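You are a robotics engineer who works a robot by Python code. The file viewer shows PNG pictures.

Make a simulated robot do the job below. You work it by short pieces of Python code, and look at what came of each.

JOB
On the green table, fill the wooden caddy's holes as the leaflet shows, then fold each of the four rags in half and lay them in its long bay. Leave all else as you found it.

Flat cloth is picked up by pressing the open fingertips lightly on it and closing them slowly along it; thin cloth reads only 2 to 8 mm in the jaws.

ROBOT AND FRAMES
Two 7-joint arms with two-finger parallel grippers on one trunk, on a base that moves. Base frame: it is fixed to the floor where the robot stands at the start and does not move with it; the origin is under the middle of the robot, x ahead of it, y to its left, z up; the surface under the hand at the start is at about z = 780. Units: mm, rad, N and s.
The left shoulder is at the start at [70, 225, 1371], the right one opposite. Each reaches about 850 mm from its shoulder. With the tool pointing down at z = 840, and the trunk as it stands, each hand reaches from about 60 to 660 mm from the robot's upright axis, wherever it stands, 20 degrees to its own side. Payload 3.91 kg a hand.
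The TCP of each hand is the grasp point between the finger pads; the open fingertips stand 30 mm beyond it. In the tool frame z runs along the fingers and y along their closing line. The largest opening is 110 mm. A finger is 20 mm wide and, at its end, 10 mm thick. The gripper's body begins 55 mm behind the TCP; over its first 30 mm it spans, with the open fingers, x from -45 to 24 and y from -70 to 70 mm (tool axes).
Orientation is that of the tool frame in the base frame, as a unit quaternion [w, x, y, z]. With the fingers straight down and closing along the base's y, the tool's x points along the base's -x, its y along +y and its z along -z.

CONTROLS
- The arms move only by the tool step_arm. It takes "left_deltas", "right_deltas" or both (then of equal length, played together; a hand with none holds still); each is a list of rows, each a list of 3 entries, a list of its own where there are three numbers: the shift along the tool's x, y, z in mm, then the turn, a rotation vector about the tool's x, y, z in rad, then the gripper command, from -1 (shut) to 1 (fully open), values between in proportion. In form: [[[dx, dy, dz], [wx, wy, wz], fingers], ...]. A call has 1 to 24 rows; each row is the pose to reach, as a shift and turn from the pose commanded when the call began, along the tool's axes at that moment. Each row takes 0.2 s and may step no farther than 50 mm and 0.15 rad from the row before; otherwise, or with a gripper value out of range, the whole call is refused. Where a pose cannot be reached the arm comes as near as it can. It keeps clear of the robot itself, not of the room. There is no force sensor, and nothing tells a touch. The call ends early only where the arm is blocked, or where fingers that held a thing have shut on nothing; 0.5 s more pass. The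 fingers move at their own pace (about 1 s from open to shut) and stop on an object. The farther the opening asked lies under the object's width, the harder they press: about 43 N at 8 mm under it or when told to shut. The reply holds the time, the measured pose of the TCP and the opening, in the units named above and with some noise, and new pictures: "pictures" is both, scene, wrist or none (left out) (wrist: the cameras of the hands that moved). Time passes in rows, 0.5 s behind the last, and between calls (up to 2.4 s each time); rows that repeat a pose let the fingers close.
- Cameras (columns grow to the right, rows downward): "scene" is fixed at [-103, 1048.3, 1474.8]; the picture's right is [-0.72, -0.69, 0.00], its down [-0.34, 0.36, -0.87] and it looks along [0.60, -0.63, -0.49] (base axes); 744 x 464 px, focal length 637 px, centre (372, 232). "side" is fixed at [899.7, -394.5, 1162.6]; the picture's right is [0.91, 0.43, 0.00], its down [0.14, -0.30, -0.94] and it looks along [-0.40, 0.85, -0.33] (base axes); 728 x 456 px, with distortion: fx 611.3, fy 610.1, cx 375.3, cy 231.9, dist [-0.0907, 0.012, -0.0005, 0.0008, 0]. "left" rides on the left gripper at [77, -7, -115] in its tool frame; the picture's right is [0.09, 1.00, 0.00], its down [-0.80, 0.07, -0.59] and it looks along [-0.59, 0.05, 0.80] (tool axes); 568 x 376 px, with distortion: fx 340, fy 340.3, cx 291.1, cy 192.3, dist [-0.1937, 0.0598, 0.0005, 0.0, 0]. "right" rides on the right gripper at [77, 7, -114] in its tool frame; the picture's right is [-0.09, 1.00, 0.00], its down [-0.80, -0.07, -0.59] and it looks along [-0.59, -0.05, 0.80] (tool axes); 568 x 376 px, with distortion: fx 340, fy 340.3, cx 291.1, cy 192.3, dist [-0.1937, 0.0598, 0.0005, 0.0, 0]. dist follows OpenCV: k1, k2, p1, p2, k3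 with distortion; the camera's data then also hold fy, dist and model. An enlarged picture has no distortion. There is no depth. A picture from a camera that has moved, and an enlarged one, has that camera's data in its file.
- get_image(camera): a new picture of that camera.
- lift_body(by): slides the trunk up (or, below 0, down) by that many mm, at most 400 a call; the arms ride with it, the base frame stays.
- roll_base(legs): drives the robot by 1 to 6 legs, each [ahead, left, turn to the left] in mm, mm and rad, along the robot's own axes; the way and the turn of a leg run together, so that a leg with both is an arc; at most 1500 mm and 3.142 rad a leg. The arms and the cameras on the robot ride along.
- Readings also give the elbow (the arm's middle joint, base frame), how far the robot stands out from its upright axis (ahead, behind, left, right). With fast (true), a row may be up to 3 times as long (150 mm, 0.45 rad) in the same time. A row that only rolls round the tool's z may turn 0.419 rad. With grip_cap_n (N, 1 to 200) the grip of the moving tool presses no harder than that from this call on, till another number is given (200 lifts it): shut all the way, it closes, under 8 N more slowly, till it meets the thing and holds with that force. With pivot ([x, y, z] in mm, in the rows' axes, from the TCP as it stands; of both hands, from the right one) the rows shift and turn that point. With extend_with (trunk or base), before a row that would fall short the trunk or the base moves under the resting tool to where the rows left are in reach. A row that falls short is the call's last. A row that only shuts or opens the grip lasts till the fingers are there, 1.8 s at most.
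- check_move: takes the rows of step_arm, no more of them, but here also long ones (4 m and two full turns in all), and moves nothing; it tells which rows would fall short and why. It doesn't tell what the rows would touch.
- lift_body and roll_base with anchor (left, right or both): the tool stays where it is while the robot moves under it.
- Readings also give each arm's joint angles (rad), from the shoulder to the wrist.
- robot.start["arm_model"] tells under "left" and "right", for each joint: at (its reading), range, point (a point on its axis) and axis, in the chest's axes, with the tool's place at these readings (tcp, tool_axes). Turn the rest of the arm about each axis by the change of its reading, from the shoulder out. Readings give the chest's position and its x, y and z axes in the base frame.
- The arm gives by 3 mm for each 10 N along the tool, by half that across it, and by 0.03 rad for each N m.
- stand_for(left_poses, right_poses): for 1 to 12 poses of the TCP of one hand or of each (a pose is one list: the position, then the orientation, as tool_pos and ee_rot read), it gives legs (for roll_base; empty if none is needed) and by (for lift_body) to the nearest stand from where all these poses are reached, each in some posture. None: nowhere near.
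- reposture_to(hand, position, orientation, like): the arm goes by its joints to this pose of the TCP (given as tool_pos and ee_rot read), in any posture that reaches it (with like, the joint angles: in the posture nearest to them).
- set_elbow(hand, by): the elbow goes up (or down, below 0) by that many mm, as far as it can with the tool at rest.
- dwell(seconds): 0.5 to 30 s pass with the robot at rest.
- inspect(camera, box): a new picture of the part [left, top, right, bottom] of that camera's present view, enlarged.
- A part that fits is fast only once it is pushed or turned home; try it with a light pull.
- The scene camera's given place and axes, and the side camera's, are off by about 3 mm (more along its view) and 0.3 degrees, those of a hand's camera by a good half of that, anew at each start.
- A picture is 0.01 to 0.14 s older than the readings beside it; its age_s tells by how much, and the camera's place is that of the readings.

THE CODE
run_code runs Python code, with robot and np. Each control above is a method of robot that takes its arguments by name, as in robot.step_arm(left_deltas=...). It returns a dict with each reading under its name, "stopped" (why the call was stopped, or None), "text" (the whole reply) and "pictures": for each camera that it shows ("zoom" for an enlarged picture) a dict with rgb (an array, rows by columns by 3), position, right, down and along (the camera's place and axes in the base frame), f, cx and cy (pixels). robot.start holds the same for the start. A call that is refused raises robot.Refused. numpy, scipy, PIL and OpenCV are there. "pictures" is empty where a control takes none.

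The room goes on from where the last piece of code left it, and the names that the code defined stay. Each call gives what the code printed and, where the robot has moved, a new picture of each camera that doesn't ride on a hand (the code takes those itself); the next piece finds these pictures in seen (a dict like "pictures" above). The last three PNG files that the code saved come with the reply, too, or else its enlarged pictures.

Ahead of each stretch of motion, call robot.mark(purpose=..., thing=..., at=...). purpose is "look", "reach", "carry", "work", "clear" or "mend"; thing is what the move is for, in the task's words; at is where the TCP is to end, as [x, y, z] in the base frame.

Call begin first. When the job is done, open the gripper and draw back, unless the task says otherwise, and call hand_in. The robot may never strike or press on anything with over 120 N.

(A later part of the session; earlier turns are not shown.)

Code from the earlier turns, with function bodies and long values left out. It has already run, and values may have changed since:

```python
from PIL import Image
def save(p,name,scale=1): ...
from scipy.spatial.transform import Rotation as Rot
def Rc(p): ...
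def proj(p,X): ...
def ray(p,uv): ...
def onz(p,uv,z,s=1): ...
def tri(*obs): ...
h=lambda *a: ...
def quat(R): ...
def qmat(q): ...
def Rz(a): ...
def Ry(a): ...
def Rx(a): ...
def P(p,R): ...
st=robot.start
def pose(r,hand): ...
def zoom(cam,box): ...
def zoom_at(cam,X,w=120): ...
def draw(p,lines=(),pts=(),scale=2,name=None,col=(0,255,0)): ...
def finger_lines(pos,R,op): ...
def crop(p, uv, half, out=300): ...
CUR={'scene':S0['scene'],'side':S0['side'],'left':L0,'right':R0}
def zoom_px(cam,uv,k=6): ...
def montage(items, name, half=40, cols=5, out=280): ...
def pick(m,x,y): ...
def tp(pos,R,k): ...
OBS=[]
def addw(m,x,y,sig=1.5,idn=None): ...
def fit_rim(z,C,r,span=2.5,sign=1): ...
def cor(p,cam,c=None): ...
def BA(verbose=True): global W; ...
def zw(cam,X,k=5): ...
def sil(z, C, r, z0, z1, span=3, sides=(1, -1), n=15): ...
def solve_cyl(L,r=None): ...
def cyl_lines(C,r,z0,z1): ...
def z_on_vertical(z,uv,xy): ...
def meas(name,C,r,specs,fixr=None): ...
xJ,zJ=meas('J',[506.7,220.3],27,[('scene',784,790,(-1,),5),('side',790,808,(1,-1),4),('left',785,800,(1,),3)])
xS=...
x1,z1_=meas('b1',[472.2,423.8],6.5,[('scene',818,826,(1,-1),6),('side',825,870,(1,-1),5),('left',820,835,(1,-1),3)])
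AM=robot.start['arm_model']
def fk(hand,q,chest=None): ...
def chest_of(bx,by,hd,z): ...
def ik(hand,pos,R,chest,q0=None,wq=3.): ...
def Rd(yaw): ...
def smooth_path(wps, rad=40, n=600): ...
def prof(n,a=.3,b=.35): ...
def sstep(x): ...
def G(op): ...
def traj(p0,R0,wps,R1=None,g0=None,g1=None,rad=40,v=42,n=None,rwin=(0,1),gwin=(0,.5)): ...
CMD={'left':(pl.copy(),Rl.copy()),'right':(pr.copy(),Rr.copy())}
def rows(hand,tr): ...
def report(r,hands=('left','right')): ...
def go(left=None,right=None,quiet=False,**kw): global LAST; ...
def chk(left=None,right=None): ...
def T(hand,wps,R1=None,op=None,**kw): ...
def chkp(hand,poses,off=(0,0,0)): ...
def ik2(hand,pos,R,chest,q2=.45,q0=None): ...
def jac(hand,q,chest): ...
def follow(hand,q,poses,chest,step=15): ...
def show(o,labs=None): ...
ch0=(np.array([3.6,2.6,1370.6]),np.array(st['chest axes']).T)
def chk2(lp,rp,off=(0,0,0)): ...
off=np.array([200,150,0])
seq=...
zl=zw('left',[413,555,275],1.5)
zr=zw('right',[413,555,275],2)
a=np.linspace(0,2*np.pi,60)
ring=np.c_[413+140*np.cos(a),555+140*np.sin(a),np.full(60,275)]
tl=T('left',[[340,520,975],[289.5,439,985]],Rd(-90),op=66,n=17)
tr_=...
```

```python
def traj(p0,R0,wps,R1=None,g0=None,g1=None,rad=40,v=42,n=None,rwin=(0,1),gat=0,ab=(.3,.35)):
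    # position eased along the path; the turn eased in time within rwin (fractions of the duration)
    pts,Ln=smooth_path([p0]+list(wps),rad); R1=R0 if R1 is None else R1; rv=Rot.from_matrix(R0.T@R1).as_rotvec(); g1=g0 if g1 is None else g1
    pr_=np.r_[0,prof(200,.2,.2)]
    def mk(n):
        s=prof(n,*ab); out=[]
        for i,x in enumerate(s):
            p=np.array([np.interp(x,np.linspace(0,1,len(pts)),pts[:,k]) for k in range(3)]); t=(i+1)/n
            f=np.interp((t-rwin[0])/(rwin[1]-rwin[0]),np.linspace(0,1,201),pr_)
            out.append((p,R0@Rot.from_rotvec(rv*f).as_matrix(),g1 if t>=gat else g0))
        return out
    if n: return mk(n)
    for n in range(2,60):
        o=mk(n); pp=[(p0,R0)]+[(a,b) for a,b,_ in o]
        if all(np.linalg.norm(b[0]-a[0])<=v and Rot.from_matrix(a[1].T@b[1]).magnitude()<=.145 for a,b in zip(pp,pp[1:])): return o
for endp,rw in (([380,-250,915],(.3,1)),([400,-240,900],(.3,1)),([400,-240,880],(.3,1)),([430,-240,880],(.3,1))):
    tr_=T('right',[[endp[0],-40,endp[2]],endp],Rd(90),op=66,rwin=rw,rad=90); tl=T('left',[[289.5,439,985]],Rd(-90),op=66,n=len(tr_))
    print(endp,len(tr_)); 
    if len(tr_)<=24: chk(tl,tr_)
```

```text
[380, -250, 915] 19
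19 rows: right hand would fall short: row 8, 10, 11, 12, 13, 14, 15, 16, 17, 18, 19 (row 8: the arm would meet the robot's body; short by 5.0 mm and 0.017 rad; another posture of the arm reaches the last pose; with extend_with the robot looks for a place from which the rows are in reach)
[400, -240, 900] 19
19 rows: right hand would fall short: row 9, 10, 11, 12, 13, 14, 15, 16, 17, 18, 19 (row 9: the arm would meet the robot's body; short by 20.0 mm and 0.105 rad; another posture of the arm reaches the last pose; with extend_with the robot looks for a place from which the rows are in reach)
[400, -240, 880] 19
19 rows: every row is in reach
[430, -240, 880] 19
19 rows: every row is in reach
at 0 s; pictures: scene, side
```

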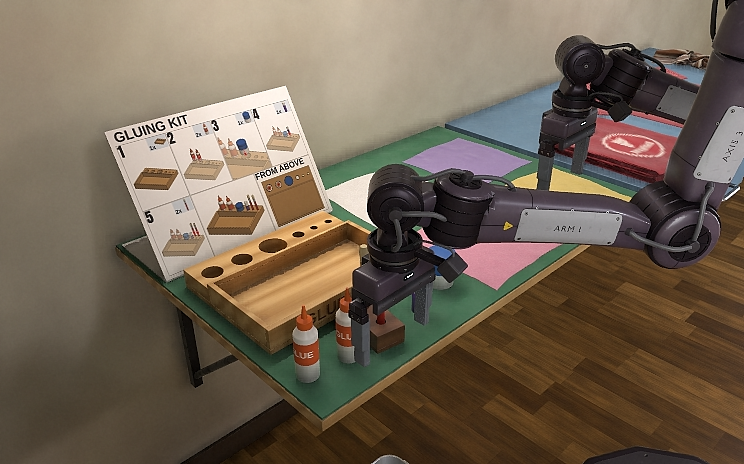

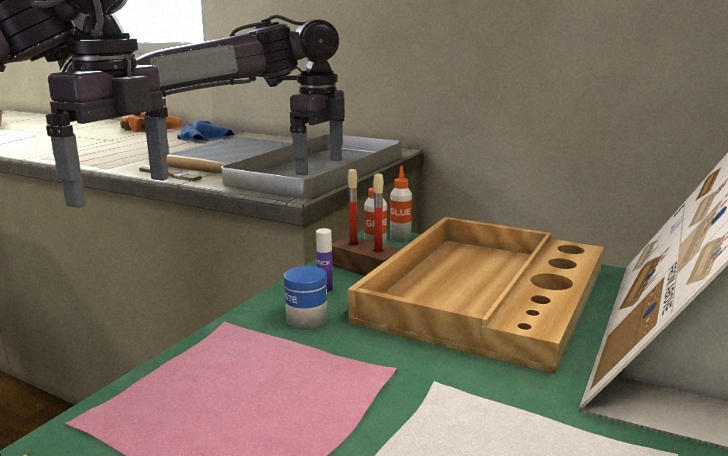

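```python
tr_=T('right',[[410,-40,878],[410,-240,878]],Rd(90),op=66,rwin=(.3,1),rad=90); tl=T('left',[[289.5,439,985]],Rd(-90),op=66,n=len(tr_))
c=chk(tl,tr_)
if 'every row' in c['text']:
    robot.mark(purpose='reach',thing='glue bottle',at=[493.5,568.3,985])
    r=go(tl,tr_)
    r0=r
    r=robot.roll_base(legs=[[205,130,0]]); LAST=r; print(r['text'])
```

```text
19 rows: every row is in reach
left [288.3 438.1 986.3] err [-1.2 -0.9  1.3] rot err deg [0.16, 0.32, 0.32] open 65.8 q [-0.15, -0.14, 0.76, 2.13, -0.0, -1.92, -2.34] elbow [39.0, 196.0, 1073.0]
right [ 408.7 -240.9  878.5] err [-1.3 -0.9  0.5] rot err deg [-0.16, -0.0, -0.16] open 66.6 q [-0.06, -0.08, 0.26, 1.7, -0.88, -1.64, -0.96] elbow [70.0, -208.0, 1070.0]
t 5.9 stopped None base [1.0, 1.4, 0.002] chest [2.9, 0.6, 1370.3]
time: 8.3
left_tool_pos: [490.0, 568.1, 986.1]
left_ee_rot: [-0.002, 0.705, 0.709, -0.001]
left_opening: 65.8
left_joint angles: [-0.15, -0.141, 0.763, 2.128, -0.002, -1.92, -2.337]
left_elbow: [241.0, 326.0, 1073.0]
right_tool_pos: [610.3, -111.0, 878.7]
right_ee_rot: [-0.001, -0.706, 0.708, -0.001]
right_opening: 66.6
right_joint angles: [-0.066, -0.075, 0.267, 1.703, -0.88, -1.644, -0.962]
right_elbow: [271.0, -78.0, 1070.0]
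trunk travel left (down, up): [-866.0, 74.0]
robot x, y, heading: [201.1, 129.0, -0.0]
stands out: [460.0, 260.0, 540.0, 340.0]
chest position: [204.9, 130.7, 1370.3]
chest axes: [[1.0, -0.0001, -0.0026], [0.0001, 1.0, -0.0007], [0.0026, 0.0007, 1.0]]
at 8 s; pictures: scene, side
```

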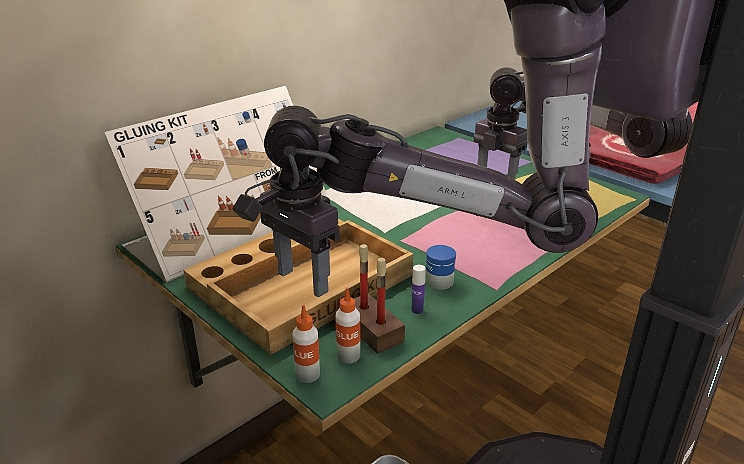

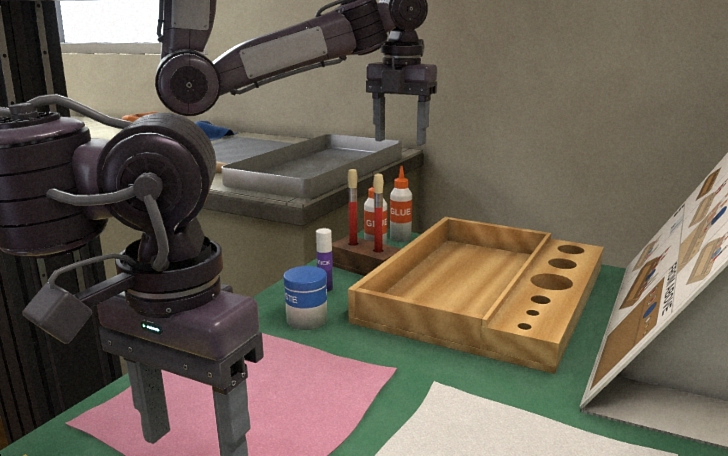

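```python
def sync(r=None):
    r=r or LAST
    for hd in ('left','right'): CMD[hd]=pose(r,hd)
def fresh(cams=('scene','side','left','right')):
    for c in cams: CUR[c]=robot.get_image(camera=c)['pictures'][c]
sync(); fresh()
pl2,Rl2=pose(LAST,'left'); pr2,Rr2=pose(LAST,'right'); ol=LAST['left_opening']/2; orr=LAST['right_opening']/2
def cp(cam,X): return proj(cor(CUR[cam],cam),X)[0]
its=[('tipA','left',cp('left',W['tipA'])),('tipB','left',cp('left',[479.1,492.8,914.9])),('tipB','scene',cp('scene',[479.1,492.8,914.9])),('tipA','scene',cp('scene',W['tipA'])),('tipA','side',cp('side',W['tipA'])),
('cornerNearL','left',cp('left',[573.5,578.5,829.3])),('cornerNearL','scene',cp('scene',[573.5,578.5,829.3])),('cornerNearL','side',cp('side',[573.5,578.5,829.3])),('pinkFL','scene',cp('scene',W['pinkFL'])),('pinkFL','right',cp('right',W['pinkFL']))]
FK=[]
for cam,p_,R_,ks in (('scene',pl2,Rl2,([10,ol,30],[-10,ol,30])),('side',pl2,Rl2,([10,-ol,30],[-10,-ol,30])),('side',pr2,Rr2,([10,orr,30],[-10,orr,30])),('left',pl2,Rl2,([10,ol,30],[-10,ol,30],[10,-ol,30],[-10,-ol,30]))):
    for k in ks: its.append((str(np.round(k).astype(int)),cam,cp(cam,tp(p_,R_,k)))); FK.append((p_,R_,np.array(k,float)))
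m3=montage(its,'a.png',half=50)
draw(cor(CUR['left'],'left'),cyl_lines([493.5,568.3],19.2,780,866)+cyl_lines([479.1,492.8],19.2,780,866),name='b.png')
```

```text
at 8 s; pictures: a.png, b.png
```

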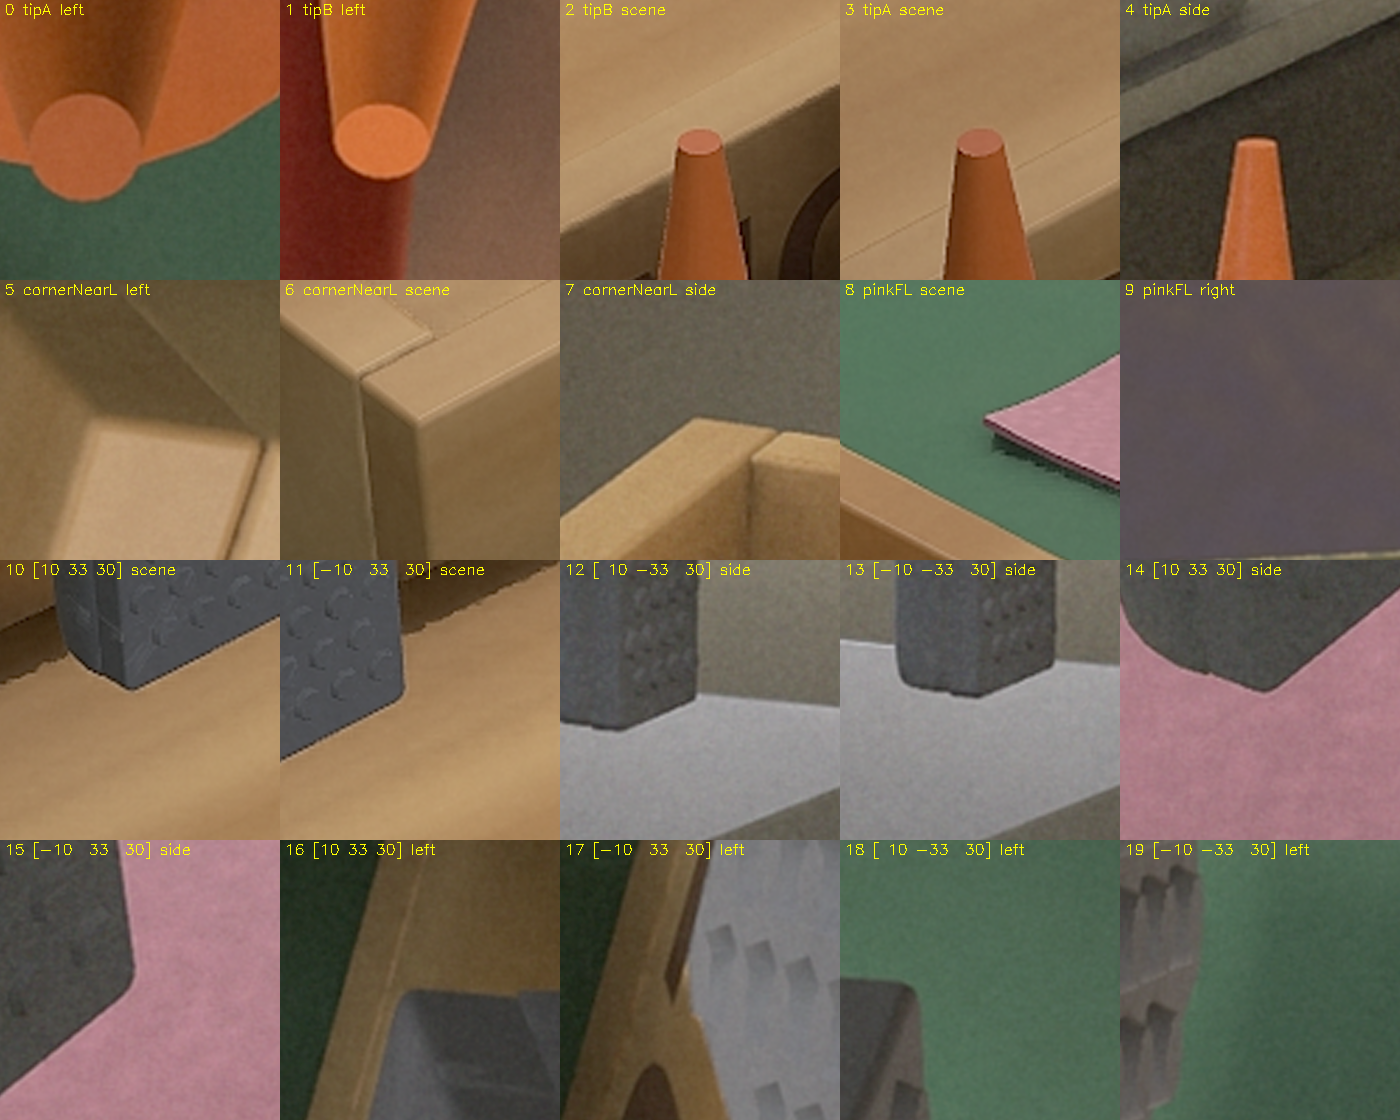

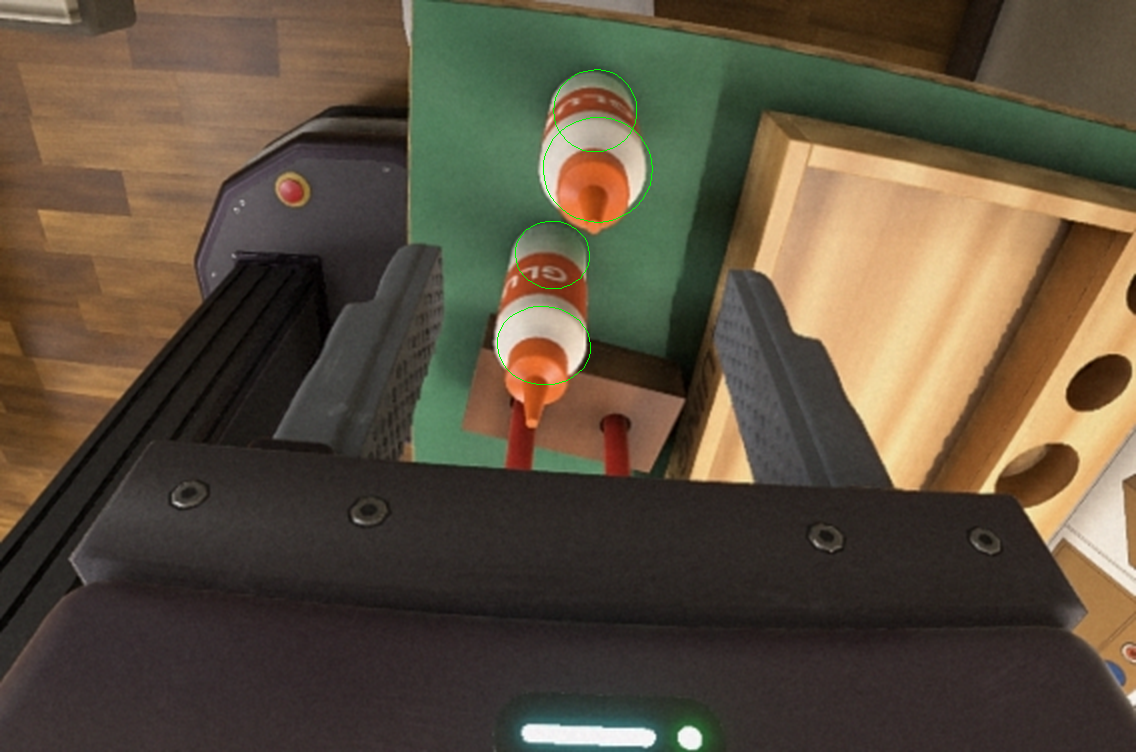

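```python
OBS=[o for o in OBS if o[0] not in('tipA','cornerNearL')]
for x,y,s in ((85,148,2),(383,141,2),(699,141,1),(980,142,1),(1256,143,1),(92,419,3),(415,424,1.5),(695,418,1.5),(984,420,2)): addw(m3,x,y,s)
for (p_,R_,k),(x,y) in zip(FK,[(131,690),(405,697),(697,708),(981,699),(1270,693),(136,984),(403,989),(685,990),(918,984),(1207,912)]):
    lab,cam,z,uv=pick(m3,x,y); OBS.append(('f',cam,z,uv,4 if cam in('left','right') else 2.5,(p_,R_,k)))
# hole h2 in the hand camera
z=zoom_px('left',proj(CUR['left'],W['h2'])[0],3); C,r_,e=fit_rim(cor(z,'left'),W['h2'],20.4,4); print(C,r_,e); OBS.append(('h2','left',z,proj(cor(z,'left'),C)[0],1.5,None))
BA()
xA,_=meas('A',W['tipA'],19.2,[('scene',820,850,(1,-1),5),('side',820,850,(1,-1),5)])
xB,_=meas('B',W['tipB'],19.2,[('scene',820,850,(1,-1),5),('side',835,855,(1,-1),5)])
xJ,_=meas('J',xJ,27,[('scene',790,808,(1,-1),5),('side',790,808,(1,-1),4)])
xS,_=meas('S',xS,11,[('scene',848,862,(1,-1),5),('side',848,864,(1,-1),5)])
x1,_=meas('b1',x1,6.5,[('scene',830,880,(1,-1),6),('side',825,870,(1,-1),5)])
x2,_=meas('b2',[521.8,413.2],6.5,[('scene',830,880,(1,-1),6),('side',825,870,(1,-1),5)])
```

```text
[791.7 470.3 819.5] 20.428366646298702 0.0615332503542696
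scene [2.6 2.1 3.4] [0.19, 0.04, 0.05]
side [-1.3  1.7  2.8] [0.01, 0.18, 0.01]
left [-0.2 -0.8  0.2] [-0.12, 0.08, -0.06]
right [ 2.9 -0.8 -0.6] [-0.05, -0.05, -0.02]
finger [-0.27, 0.67, -0.19]
pinkNL [409.9 169.8 781.3] [0.5 0.5 0.7]
pinkNR [404.5 -79.5 782.1] [0.6 0.5 0.7]
pinkFL [661.9 162.1 783.1] [0.6 0.8 0.7]
blkNL [447.7 457.3 816.8] [1.3 1.  1.7]
h1 [795.5 535.  819.5] [0.5 0.7 0.8]
h2 [792.9 470.1 819.5] [0.5 0.7 0.7]
h3 [790.1 397.2 819.5] [0.5 0.7 0.7]
h4 [787.5 333.3 819.5] [0.5 0.7 0.7]
h5 [785.9 292.3 819.5] [0.5 0.7 0.7]
h6 [784.3 253.3 819.5] [0.6 0.7 0.7]
cornerFarL [841.1 568.3 819.1] [0.8 1.2 1. ]
cornerFarR [828.3 229.4 819.5] [0.7 1.2 0.9]
divR [743.7 231.7 829. ] [0.7 1.1 0.9]
divL [756.7 571.7 829. ] [0.8 1.1 0.9]
br2 [521.4 412.9 937.4] [1.1 1.5 0.9]
tipA [492.7 568.1 914.8] [0.4 0.4 0.6]
tipB [478.1 493.1 915.4] [0.6 0.7 0.8]
cornerNearL [572.2 578.8 829.6] [0.5 0.5 0.7]
[('f', 'left', 2.4), ('f', 'left', 2.2), ('cornerFarL', 'scene', 1.5), ('f', 'left', 1.9), ('f', 'left', 1.8), ('f', 'left', 5.2)]
A [492.8 568.2  19.3] [ 0. -0. -0.  0.] [19.4, 19.2, 19.2, 19.5]
B [478.3 492.9  19.3] [-0.  0.  0. -0.] [19.3, 19.4, 19.2, 19.4]
J [503.  226.4  27.2] [ 0.  -0.1 -0.1  0. ] [26.8, 27.7, 27.8, 26.4]
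S [477.3 321.2  11. ] [-0.  0.  0. -0.] [10.9, 11.2, 11.4, 10.6]
b1 [471.8 423.4   6.4] [-0.  0.  0. -0.] [6.0, 7.0, 7.0, 5.8]
b2 [520.9 413.2   6.4] [-0.  0.  0. -0.] [5.8, 7.2, 7.3, 5.6]
at 8 s; pictures: 183_zoom.png, 184_zoom.png, 185_zoom.png
```

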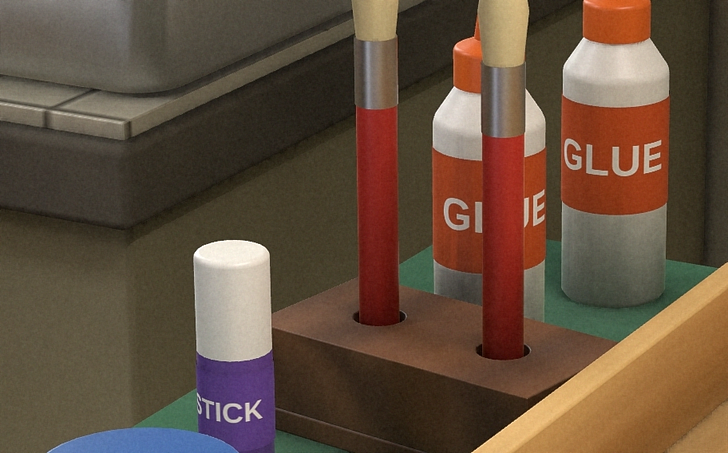

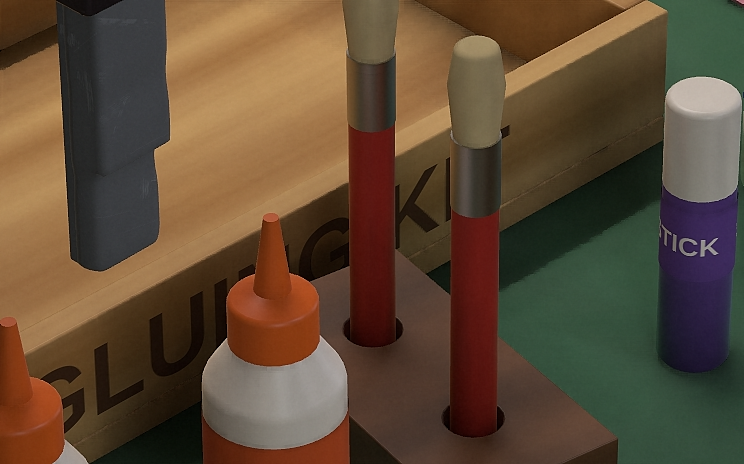

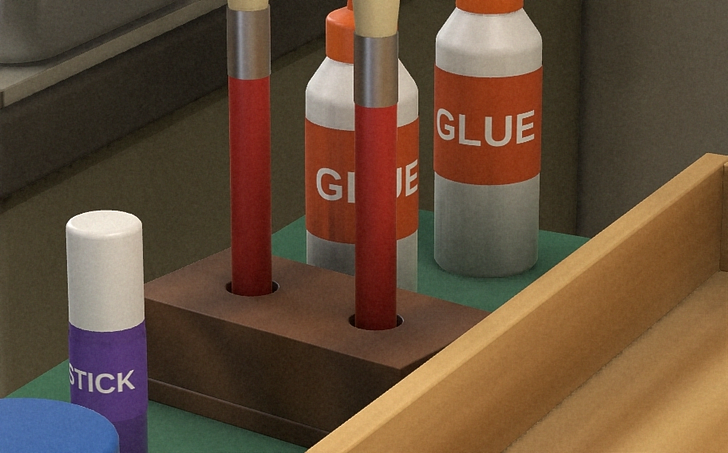

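```python
def close(tr,op=0): return list(tr)+[(tr[-1][0],tr[-1][1],G(op))]
pA=np.array([492.8,568.2,869])
tl=close(T('left',[[492.8,568.2,950],pA],Rd(-90),v=32,rwin=(0,.5)))
if 'every row' in chk(tl)['text']:
    robot.mark(purpose='reach',thing='glue bottle',at=pA.tolist())
    r=go(tl,grip_cap_n=14)
    fresh(); draw(cor(CUR['left'],'left'),name='a.png')
```

```text
6 rows: every row is in reach
left [492.4 567.9 868.9] err [-0.4 -0.3 -0.1] rot err deg [-0.0, 0.0, -0.16] open 36.8 q [-0.18, -0.18, 0.76, 1.84, -0.04, -1.58, -2.32] elbow [232.0, 316.0, 1075.0]
t 12.2 stopped None base [201.1, 128.9, -0.0] chest [204.4, 130.4, 1370.3]
at 12 s; pictures: scene, side, a.png
```

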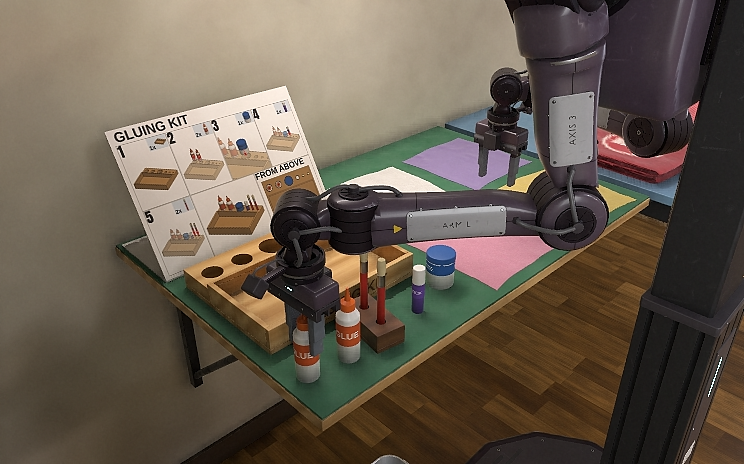

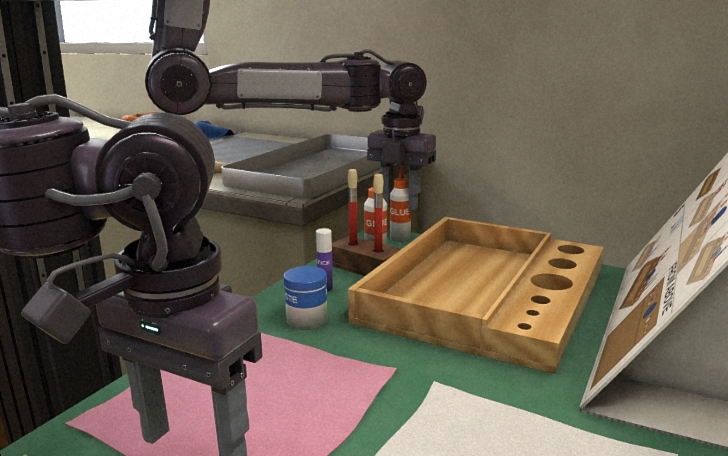

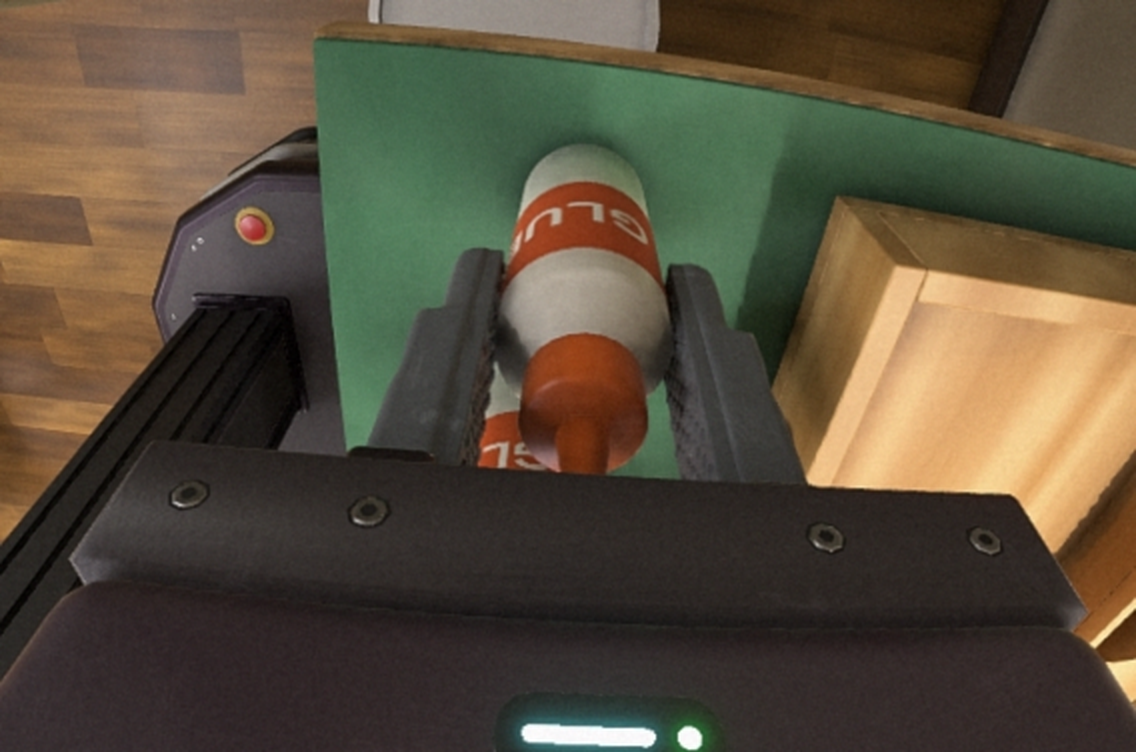

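```python
def carry_to(hole,zh,zc,R1=None,rad=45,dxy=(0,0)):
    p=CMD['left'][0]; H=W[hole][:2]+np.array(dxy)
    return T('left',[[p[0],p[1],zc],[H[0],H[1],zc],[H[0],H[1],zh]],R1,rad=rad,rwin=(.25,.85))
def item_pos(C,r,z0,z1,cams=('scene','side'),k=6,span=3):
    L=[];zs_=[]
    for cam in cams:
        z=zw(cam,[C[0],C[1],(z0+z1)/2],k if cam in('scene','side') else 3); L+=sil(z,C,r,z0,z1,span); zs_.append(z)
    x,res=solve_cyl(L); return x,res,[round(float(l[3]),1) for l in L],zs_
def hover_check(hole,r,zb,hr,up=(45,60)):
    fresh(('scene','side','left')); C=W[hole][:2]
    x,res,ts,zs_=item_pos(C,r,zb+4,zb+16); print('low',x,'minus hole',(x[:2]-C).round(2).tolist(),res,ts)
    if up: xu,res,ts,_=item_pos(C,r,zb+up[0],zb+up[1]); print('up',xu,'minus hole',(xu[:2]-C).round(2).tolist(),res,ts)
    ln=cyl_lines(C,hr,819.5,819.5)[:1]
    ims=[draw(z,ln+cyl_lines(x,r,zb,zb)[:1],scale=1) for z in zs_]
    zl=zw('left',[C[0],C[1],zb],3); ims.append(draw(zl,ln+cyl_lines(x,r,zb,zb)[:1],scale=1.25))
    M=Image.new('RGB',(1480,940)); M.paste(ims[0],(0,0)); M.paste(ims[1],(748,0)); M.paste(ims[2],(0,468)); M.paste(Image.fromarray(CUR['left']['rgb']).resize((710,470)),(748,468)); M.save('a.png')
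    return x[:2]-C
tl=carry_to('h1',914.5,950)
if 'every row' in chk(tl)['text']:
    robot.mark(purpose='carry',thing='glue bottle',at=[795.5,535,878.5])
    r=go(tl)
    d=hover_check('h1',19.1,825.5,20.4,up=(38,48))
```

```text
13 rows: every row is in reach
left [795.9 534.5 914.3] err [ 0.4 -0.5 -0.2] rot err deg [-0.08, 0.08, -0.16] open 36.6 q [0.6, 0.19, 0.27, 0.92, 0.01, -1.53, -1.91] elbow [452.0, 417.0, 1139.0]
t 15.5 stopped None base [201.1, 128.9, -0.0] chest [206.5, 130.7, 1370.7]
low [795.2 535.8  18.6] minus hole [-0.34, 0.74] [ 0.1 -0.2 -0.2  0.1] [19.0, 18.0, 19.0, 18.5]
up [795.1 535.5  19.1] minus hole [-0.38, 0.48] [-0.1  0.1  0.1 -0.1] [19.4, 19.0, 19.3, 18.6]
at 16 s; pictures: scene, side, a.png
```

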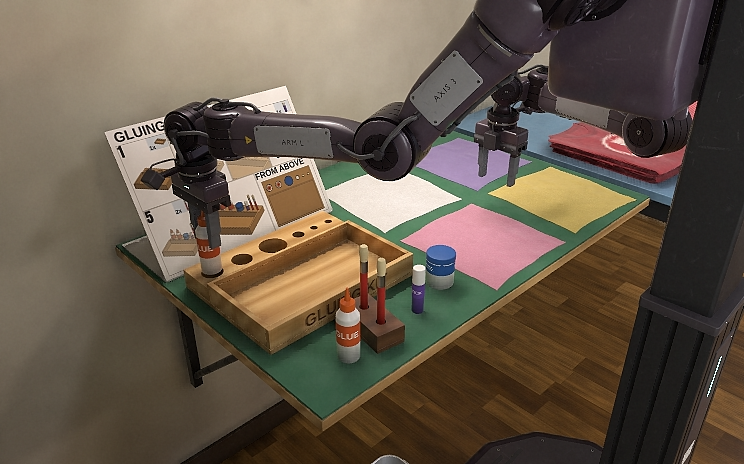

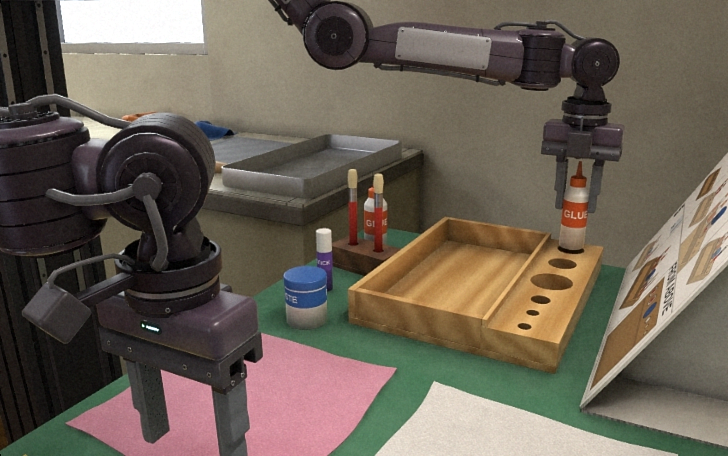

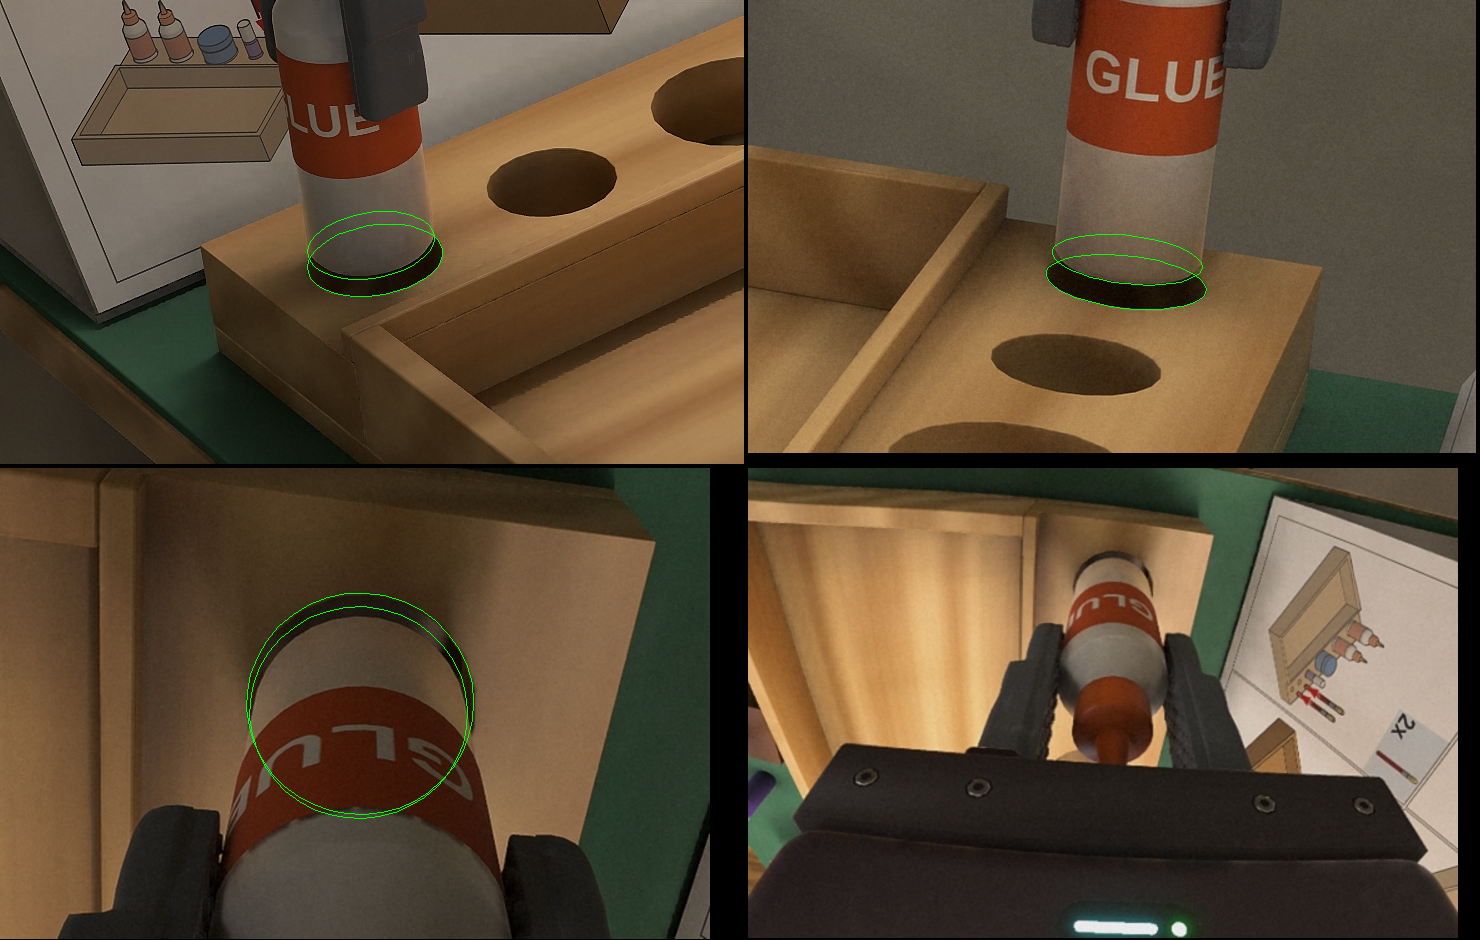

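```python
def insert(dxy,zend,n=5):
    p=CMD['left'][0]; q=p[:2]-np.array(dxy)
    return T('left',[[q[0],q[1],p[2]-3],[q[0],q[1],zend]],n=n,rad=1,ab=(.6,.4))
r=go(insert([-.3,.4],878.8))
fresh(('scene','side'))
def pair(X,k=5,name='a.png',lines=()):
    ims=[draw(zw(c,X,k),lines,scale=1) for c in ('scene','side')]
    M=Image.new('RGB',(1476,464)); M.paste(ims[0],(0,0)); M.paste(ims[1],(748,0)); M.save(name)
pair([795,535,850],lines=cyl_lines(W['h1'],19.1,824.5,824.5)[:1])
```

```text
left [796.3 534.  878.7] err [ 0.5 -0.6 -0.1] rot err deg [-0.08, 0.08, -0.16] open 36.6 q [0.62, 0.2, 0.27, 0.77, -0.0, -1.42, -1.9] elbow [459.0, 419.0, 1145.0]
t 16.8 stopped None base [201.1, 128.9, -0.0] chest [206.6, 130.7, 1370.7]
at 17 s; pictures: scene, side, a.png
```

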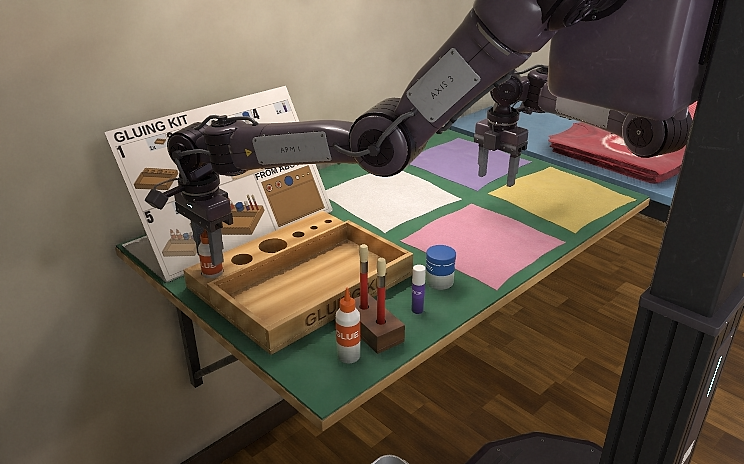

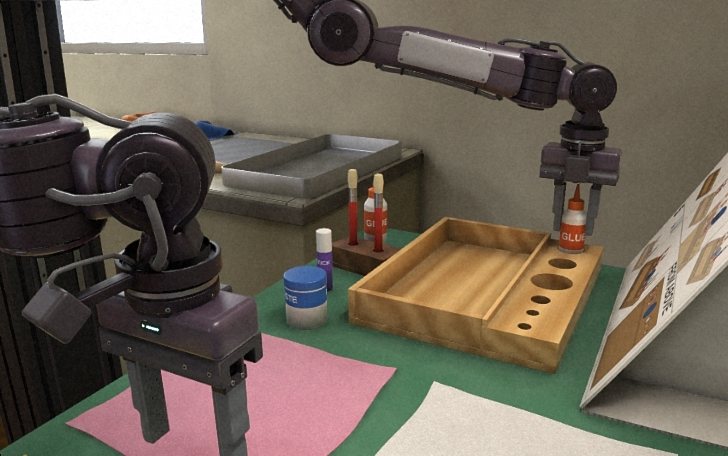

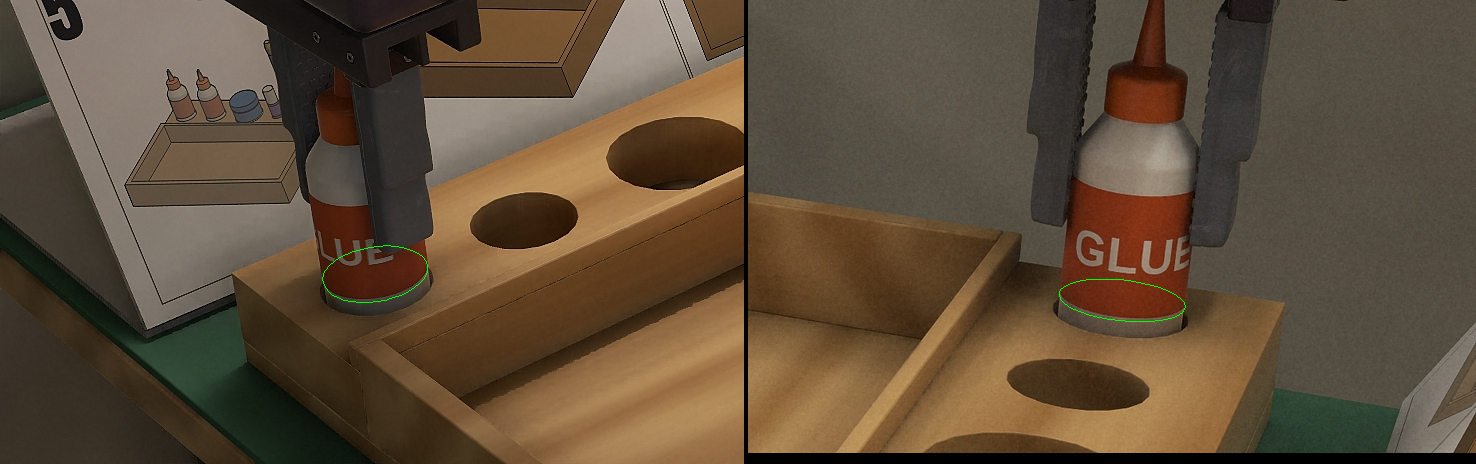

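```python
def release(op,thing,hand='left'):
    p,R=CMD[hand]; robot.mark(purpose='clear',thing=thing,at=p.tolist()); return go(**{hand:[(p,R,G(op))]},quiet=True)
def reach_to(tgt,z0,z1,R1=None,op=None,rad=35,**kw):
    p=CMD['left'][0]
    return T('left',[[p[0],p[1],z0],[tgt[0],tgt[1],z1],tgt],R1,op=op,rad=rad,rwin=(.2,.75),**kw)
r=release(64,'glue bottle'); print(r['left_opening'])
pB=np.array([478.6,493.0,869]); tl=close(reach_to(pB,985,980,v=46))
if 'every row' in chk(tl)['text']:
    robot.mark(purpose='reach',thing='second glue bottle',at=pB.tolist())
    r=go(tl); fresh(); draw(cor(CUR['left'],'left'),name='a.png',scale=1.5)
    print(tri((zw('scene',[795,535,925]),proj(zw('scene',[795,535,925]),[795.5,535,924.7])[0]),(zw('side',[795,535,925]),proj(zw('side',[795,535,925]),[795.5,535,924.7])[0])))
    pair([795,535,870],4,'b.png',cyl_lines(W['h1'],2.5,924.7,924.7))
```

```text
63.7
16 rows: every row is in reach
left [478.2 492.6 869.5] err [-0.4 -0.4  0.5] rot err deg [-0.32, 0.16, -0.16] open 36.6 q [0.51, 1.41, -1.33, 1.94, -0.83, -0.4, 0.35] elbow [309.0, 648.0, 1314.0]
t 26.5 stopped None base [201.1, 128.9, -0.0] chest [204.6, 131.4, 1370.8]
(array([795.5, 535. , 924.7]), [0.0, 0.0])
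at 27 s; pictures: scene, side, a.png, b.png
```

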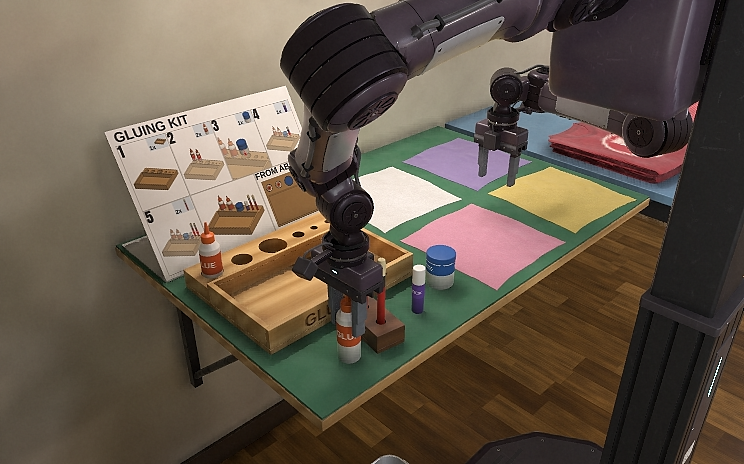

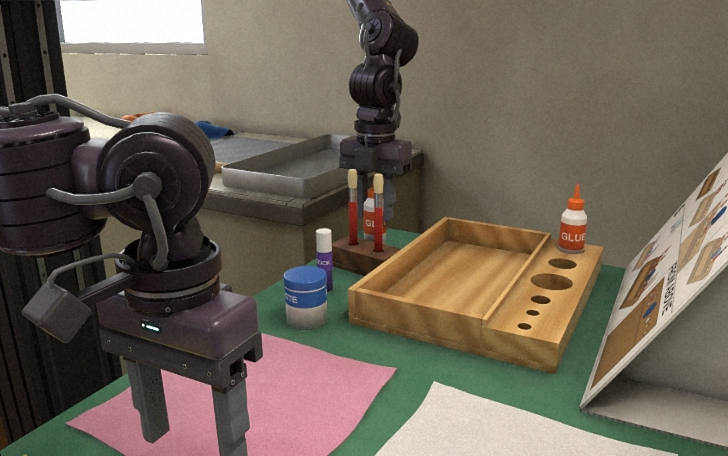

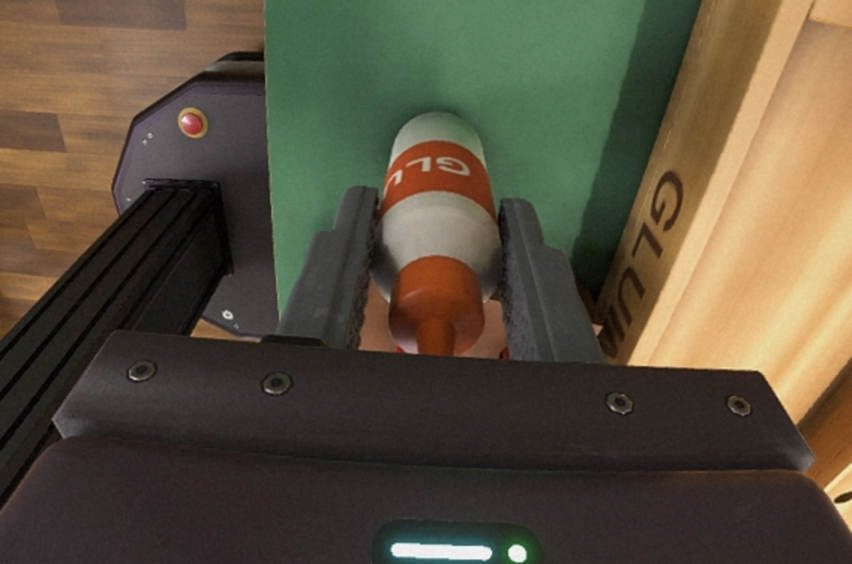

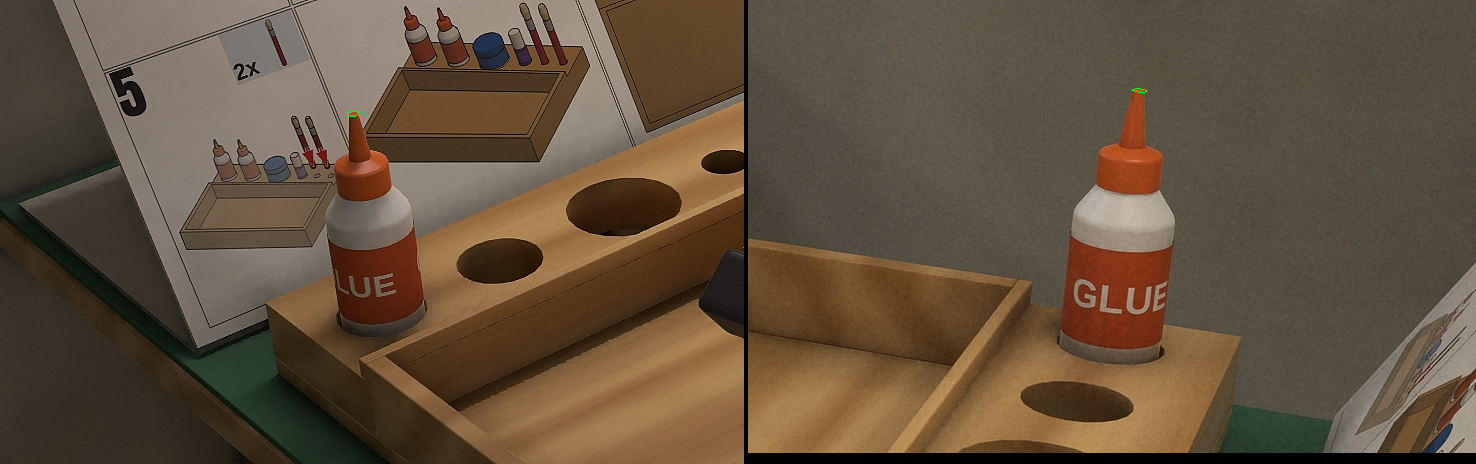

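```python
tl=carry_to('h2',915,950)
if 'every row' in chk(tl)['text']:
    robot.mark(purpose='carry',thing='second glue bottle',at=[792.9,470.1,879])
    r=go(tl)
    d=hover_check('h2',19.1,825.5,20.4,up=(38,48))
```

```text
13 rows: every row is in reach
left [792.9 469.2 914.9] err [-0.  -0.9 -0.1] rot err deg [0.16, 0.0, -0.0] open 36.6 q [1.18, 0.55, -1.43, 0.68, -1.26, -0.16, 0.08] elbow [518.0, 495.0, 1270.0]
t 30.3 stopped None base [201.1, 128.9, -0.0] chest [206.9, 130.8, 1370.1]
low [792.3 469.6  18.7] minus hole [-0.63, -0.52] [ 0. -0. -0.  0.] [18.0, 19.5, 19.5, 18.1]
up [792.1 469.6  19.1] minus hole [-0.79, -0.58] [-0.1  0.1  0.1 -0.1] [18.3, 20.1, 19.9, 18.2]
at 30 s; pictures: scene, side, a.png
```

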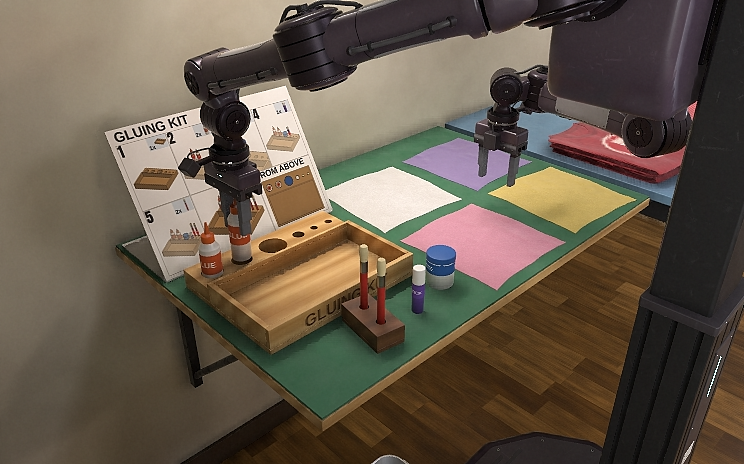

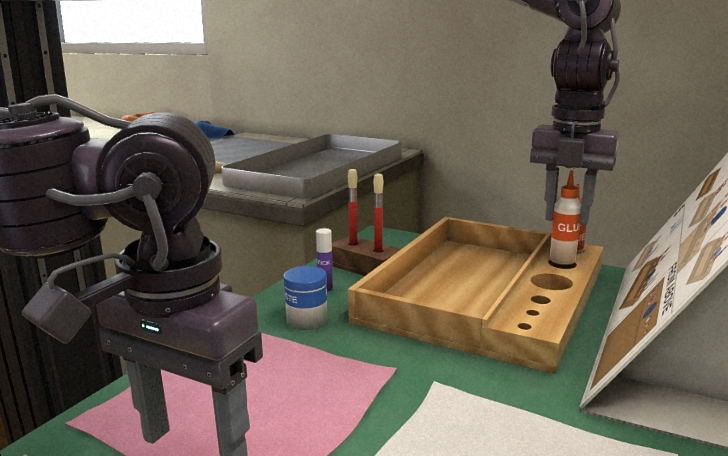

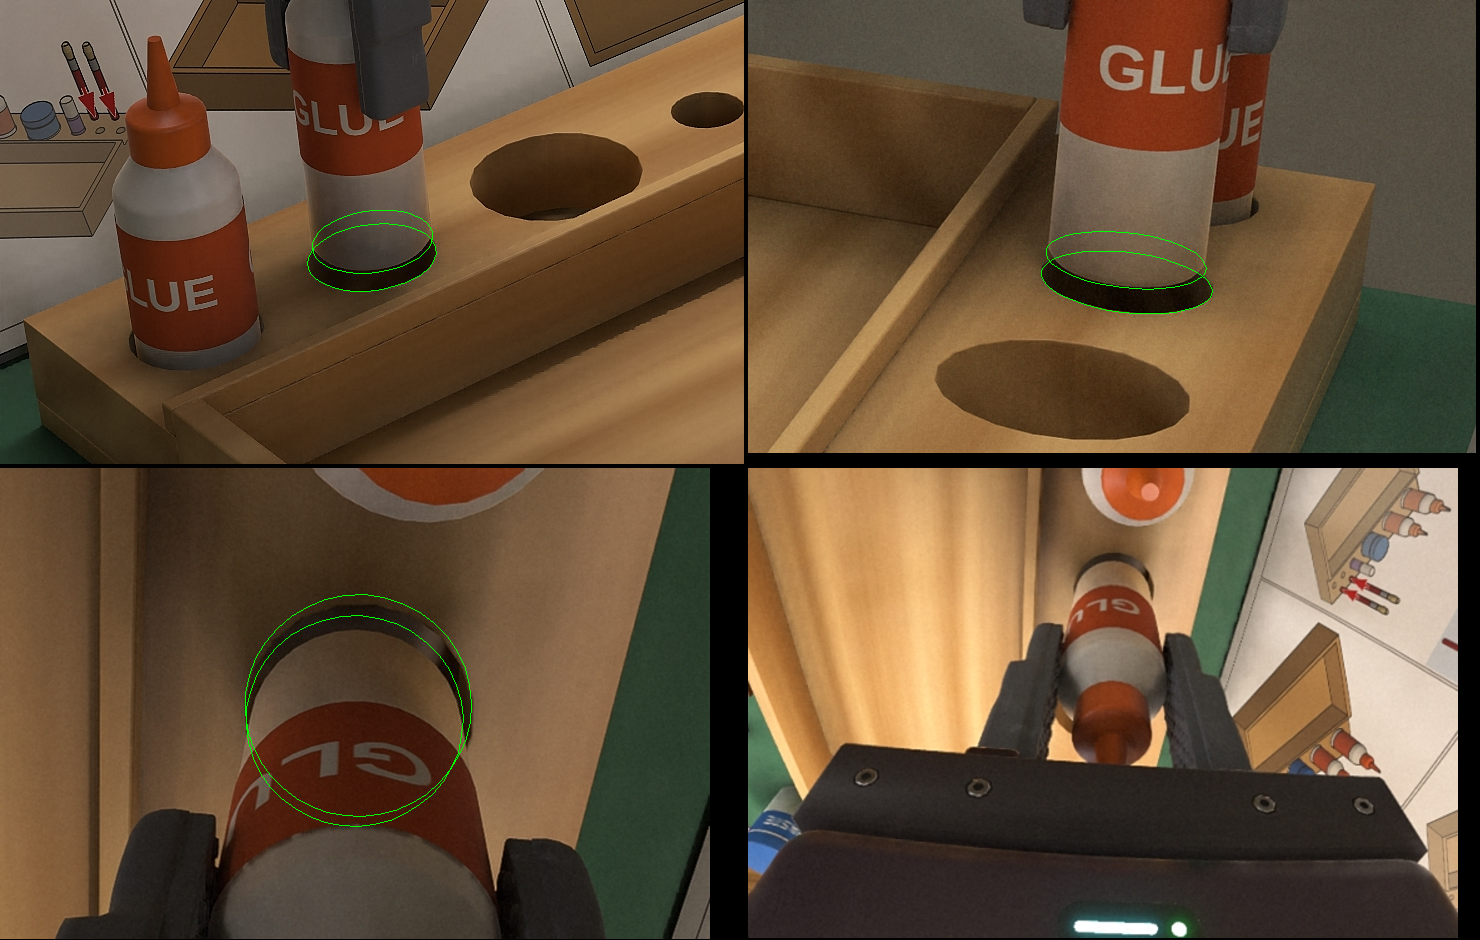

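```python
tl=insert([-.6,-.5],879.0)
if 'every row' in chk(tl)['text']:
    r=go(tl); fresh(('scene','side')); pair([793,470,860],4,lines=cyl_lines(W['h2'],19.1,825,825)[:1])
```

```text
5 rows: every row is in reach
left [793.8 469.8 879.2] err [ 0.3 -0.8  0.2] rot err deg [0.16, 0.0, -0.0] open 36.6 q [1.14, 0.45, -1.46, 0.49, -1.18, -0.11, -0.0] elbow [525.0, 467.0, 1255.0]
t 31.8 stopped None base [201.1, 128.9, -0.0] chest [206.8, 130.6, 1370.1]
at 32 s; pictures: scene, side, a.png
```

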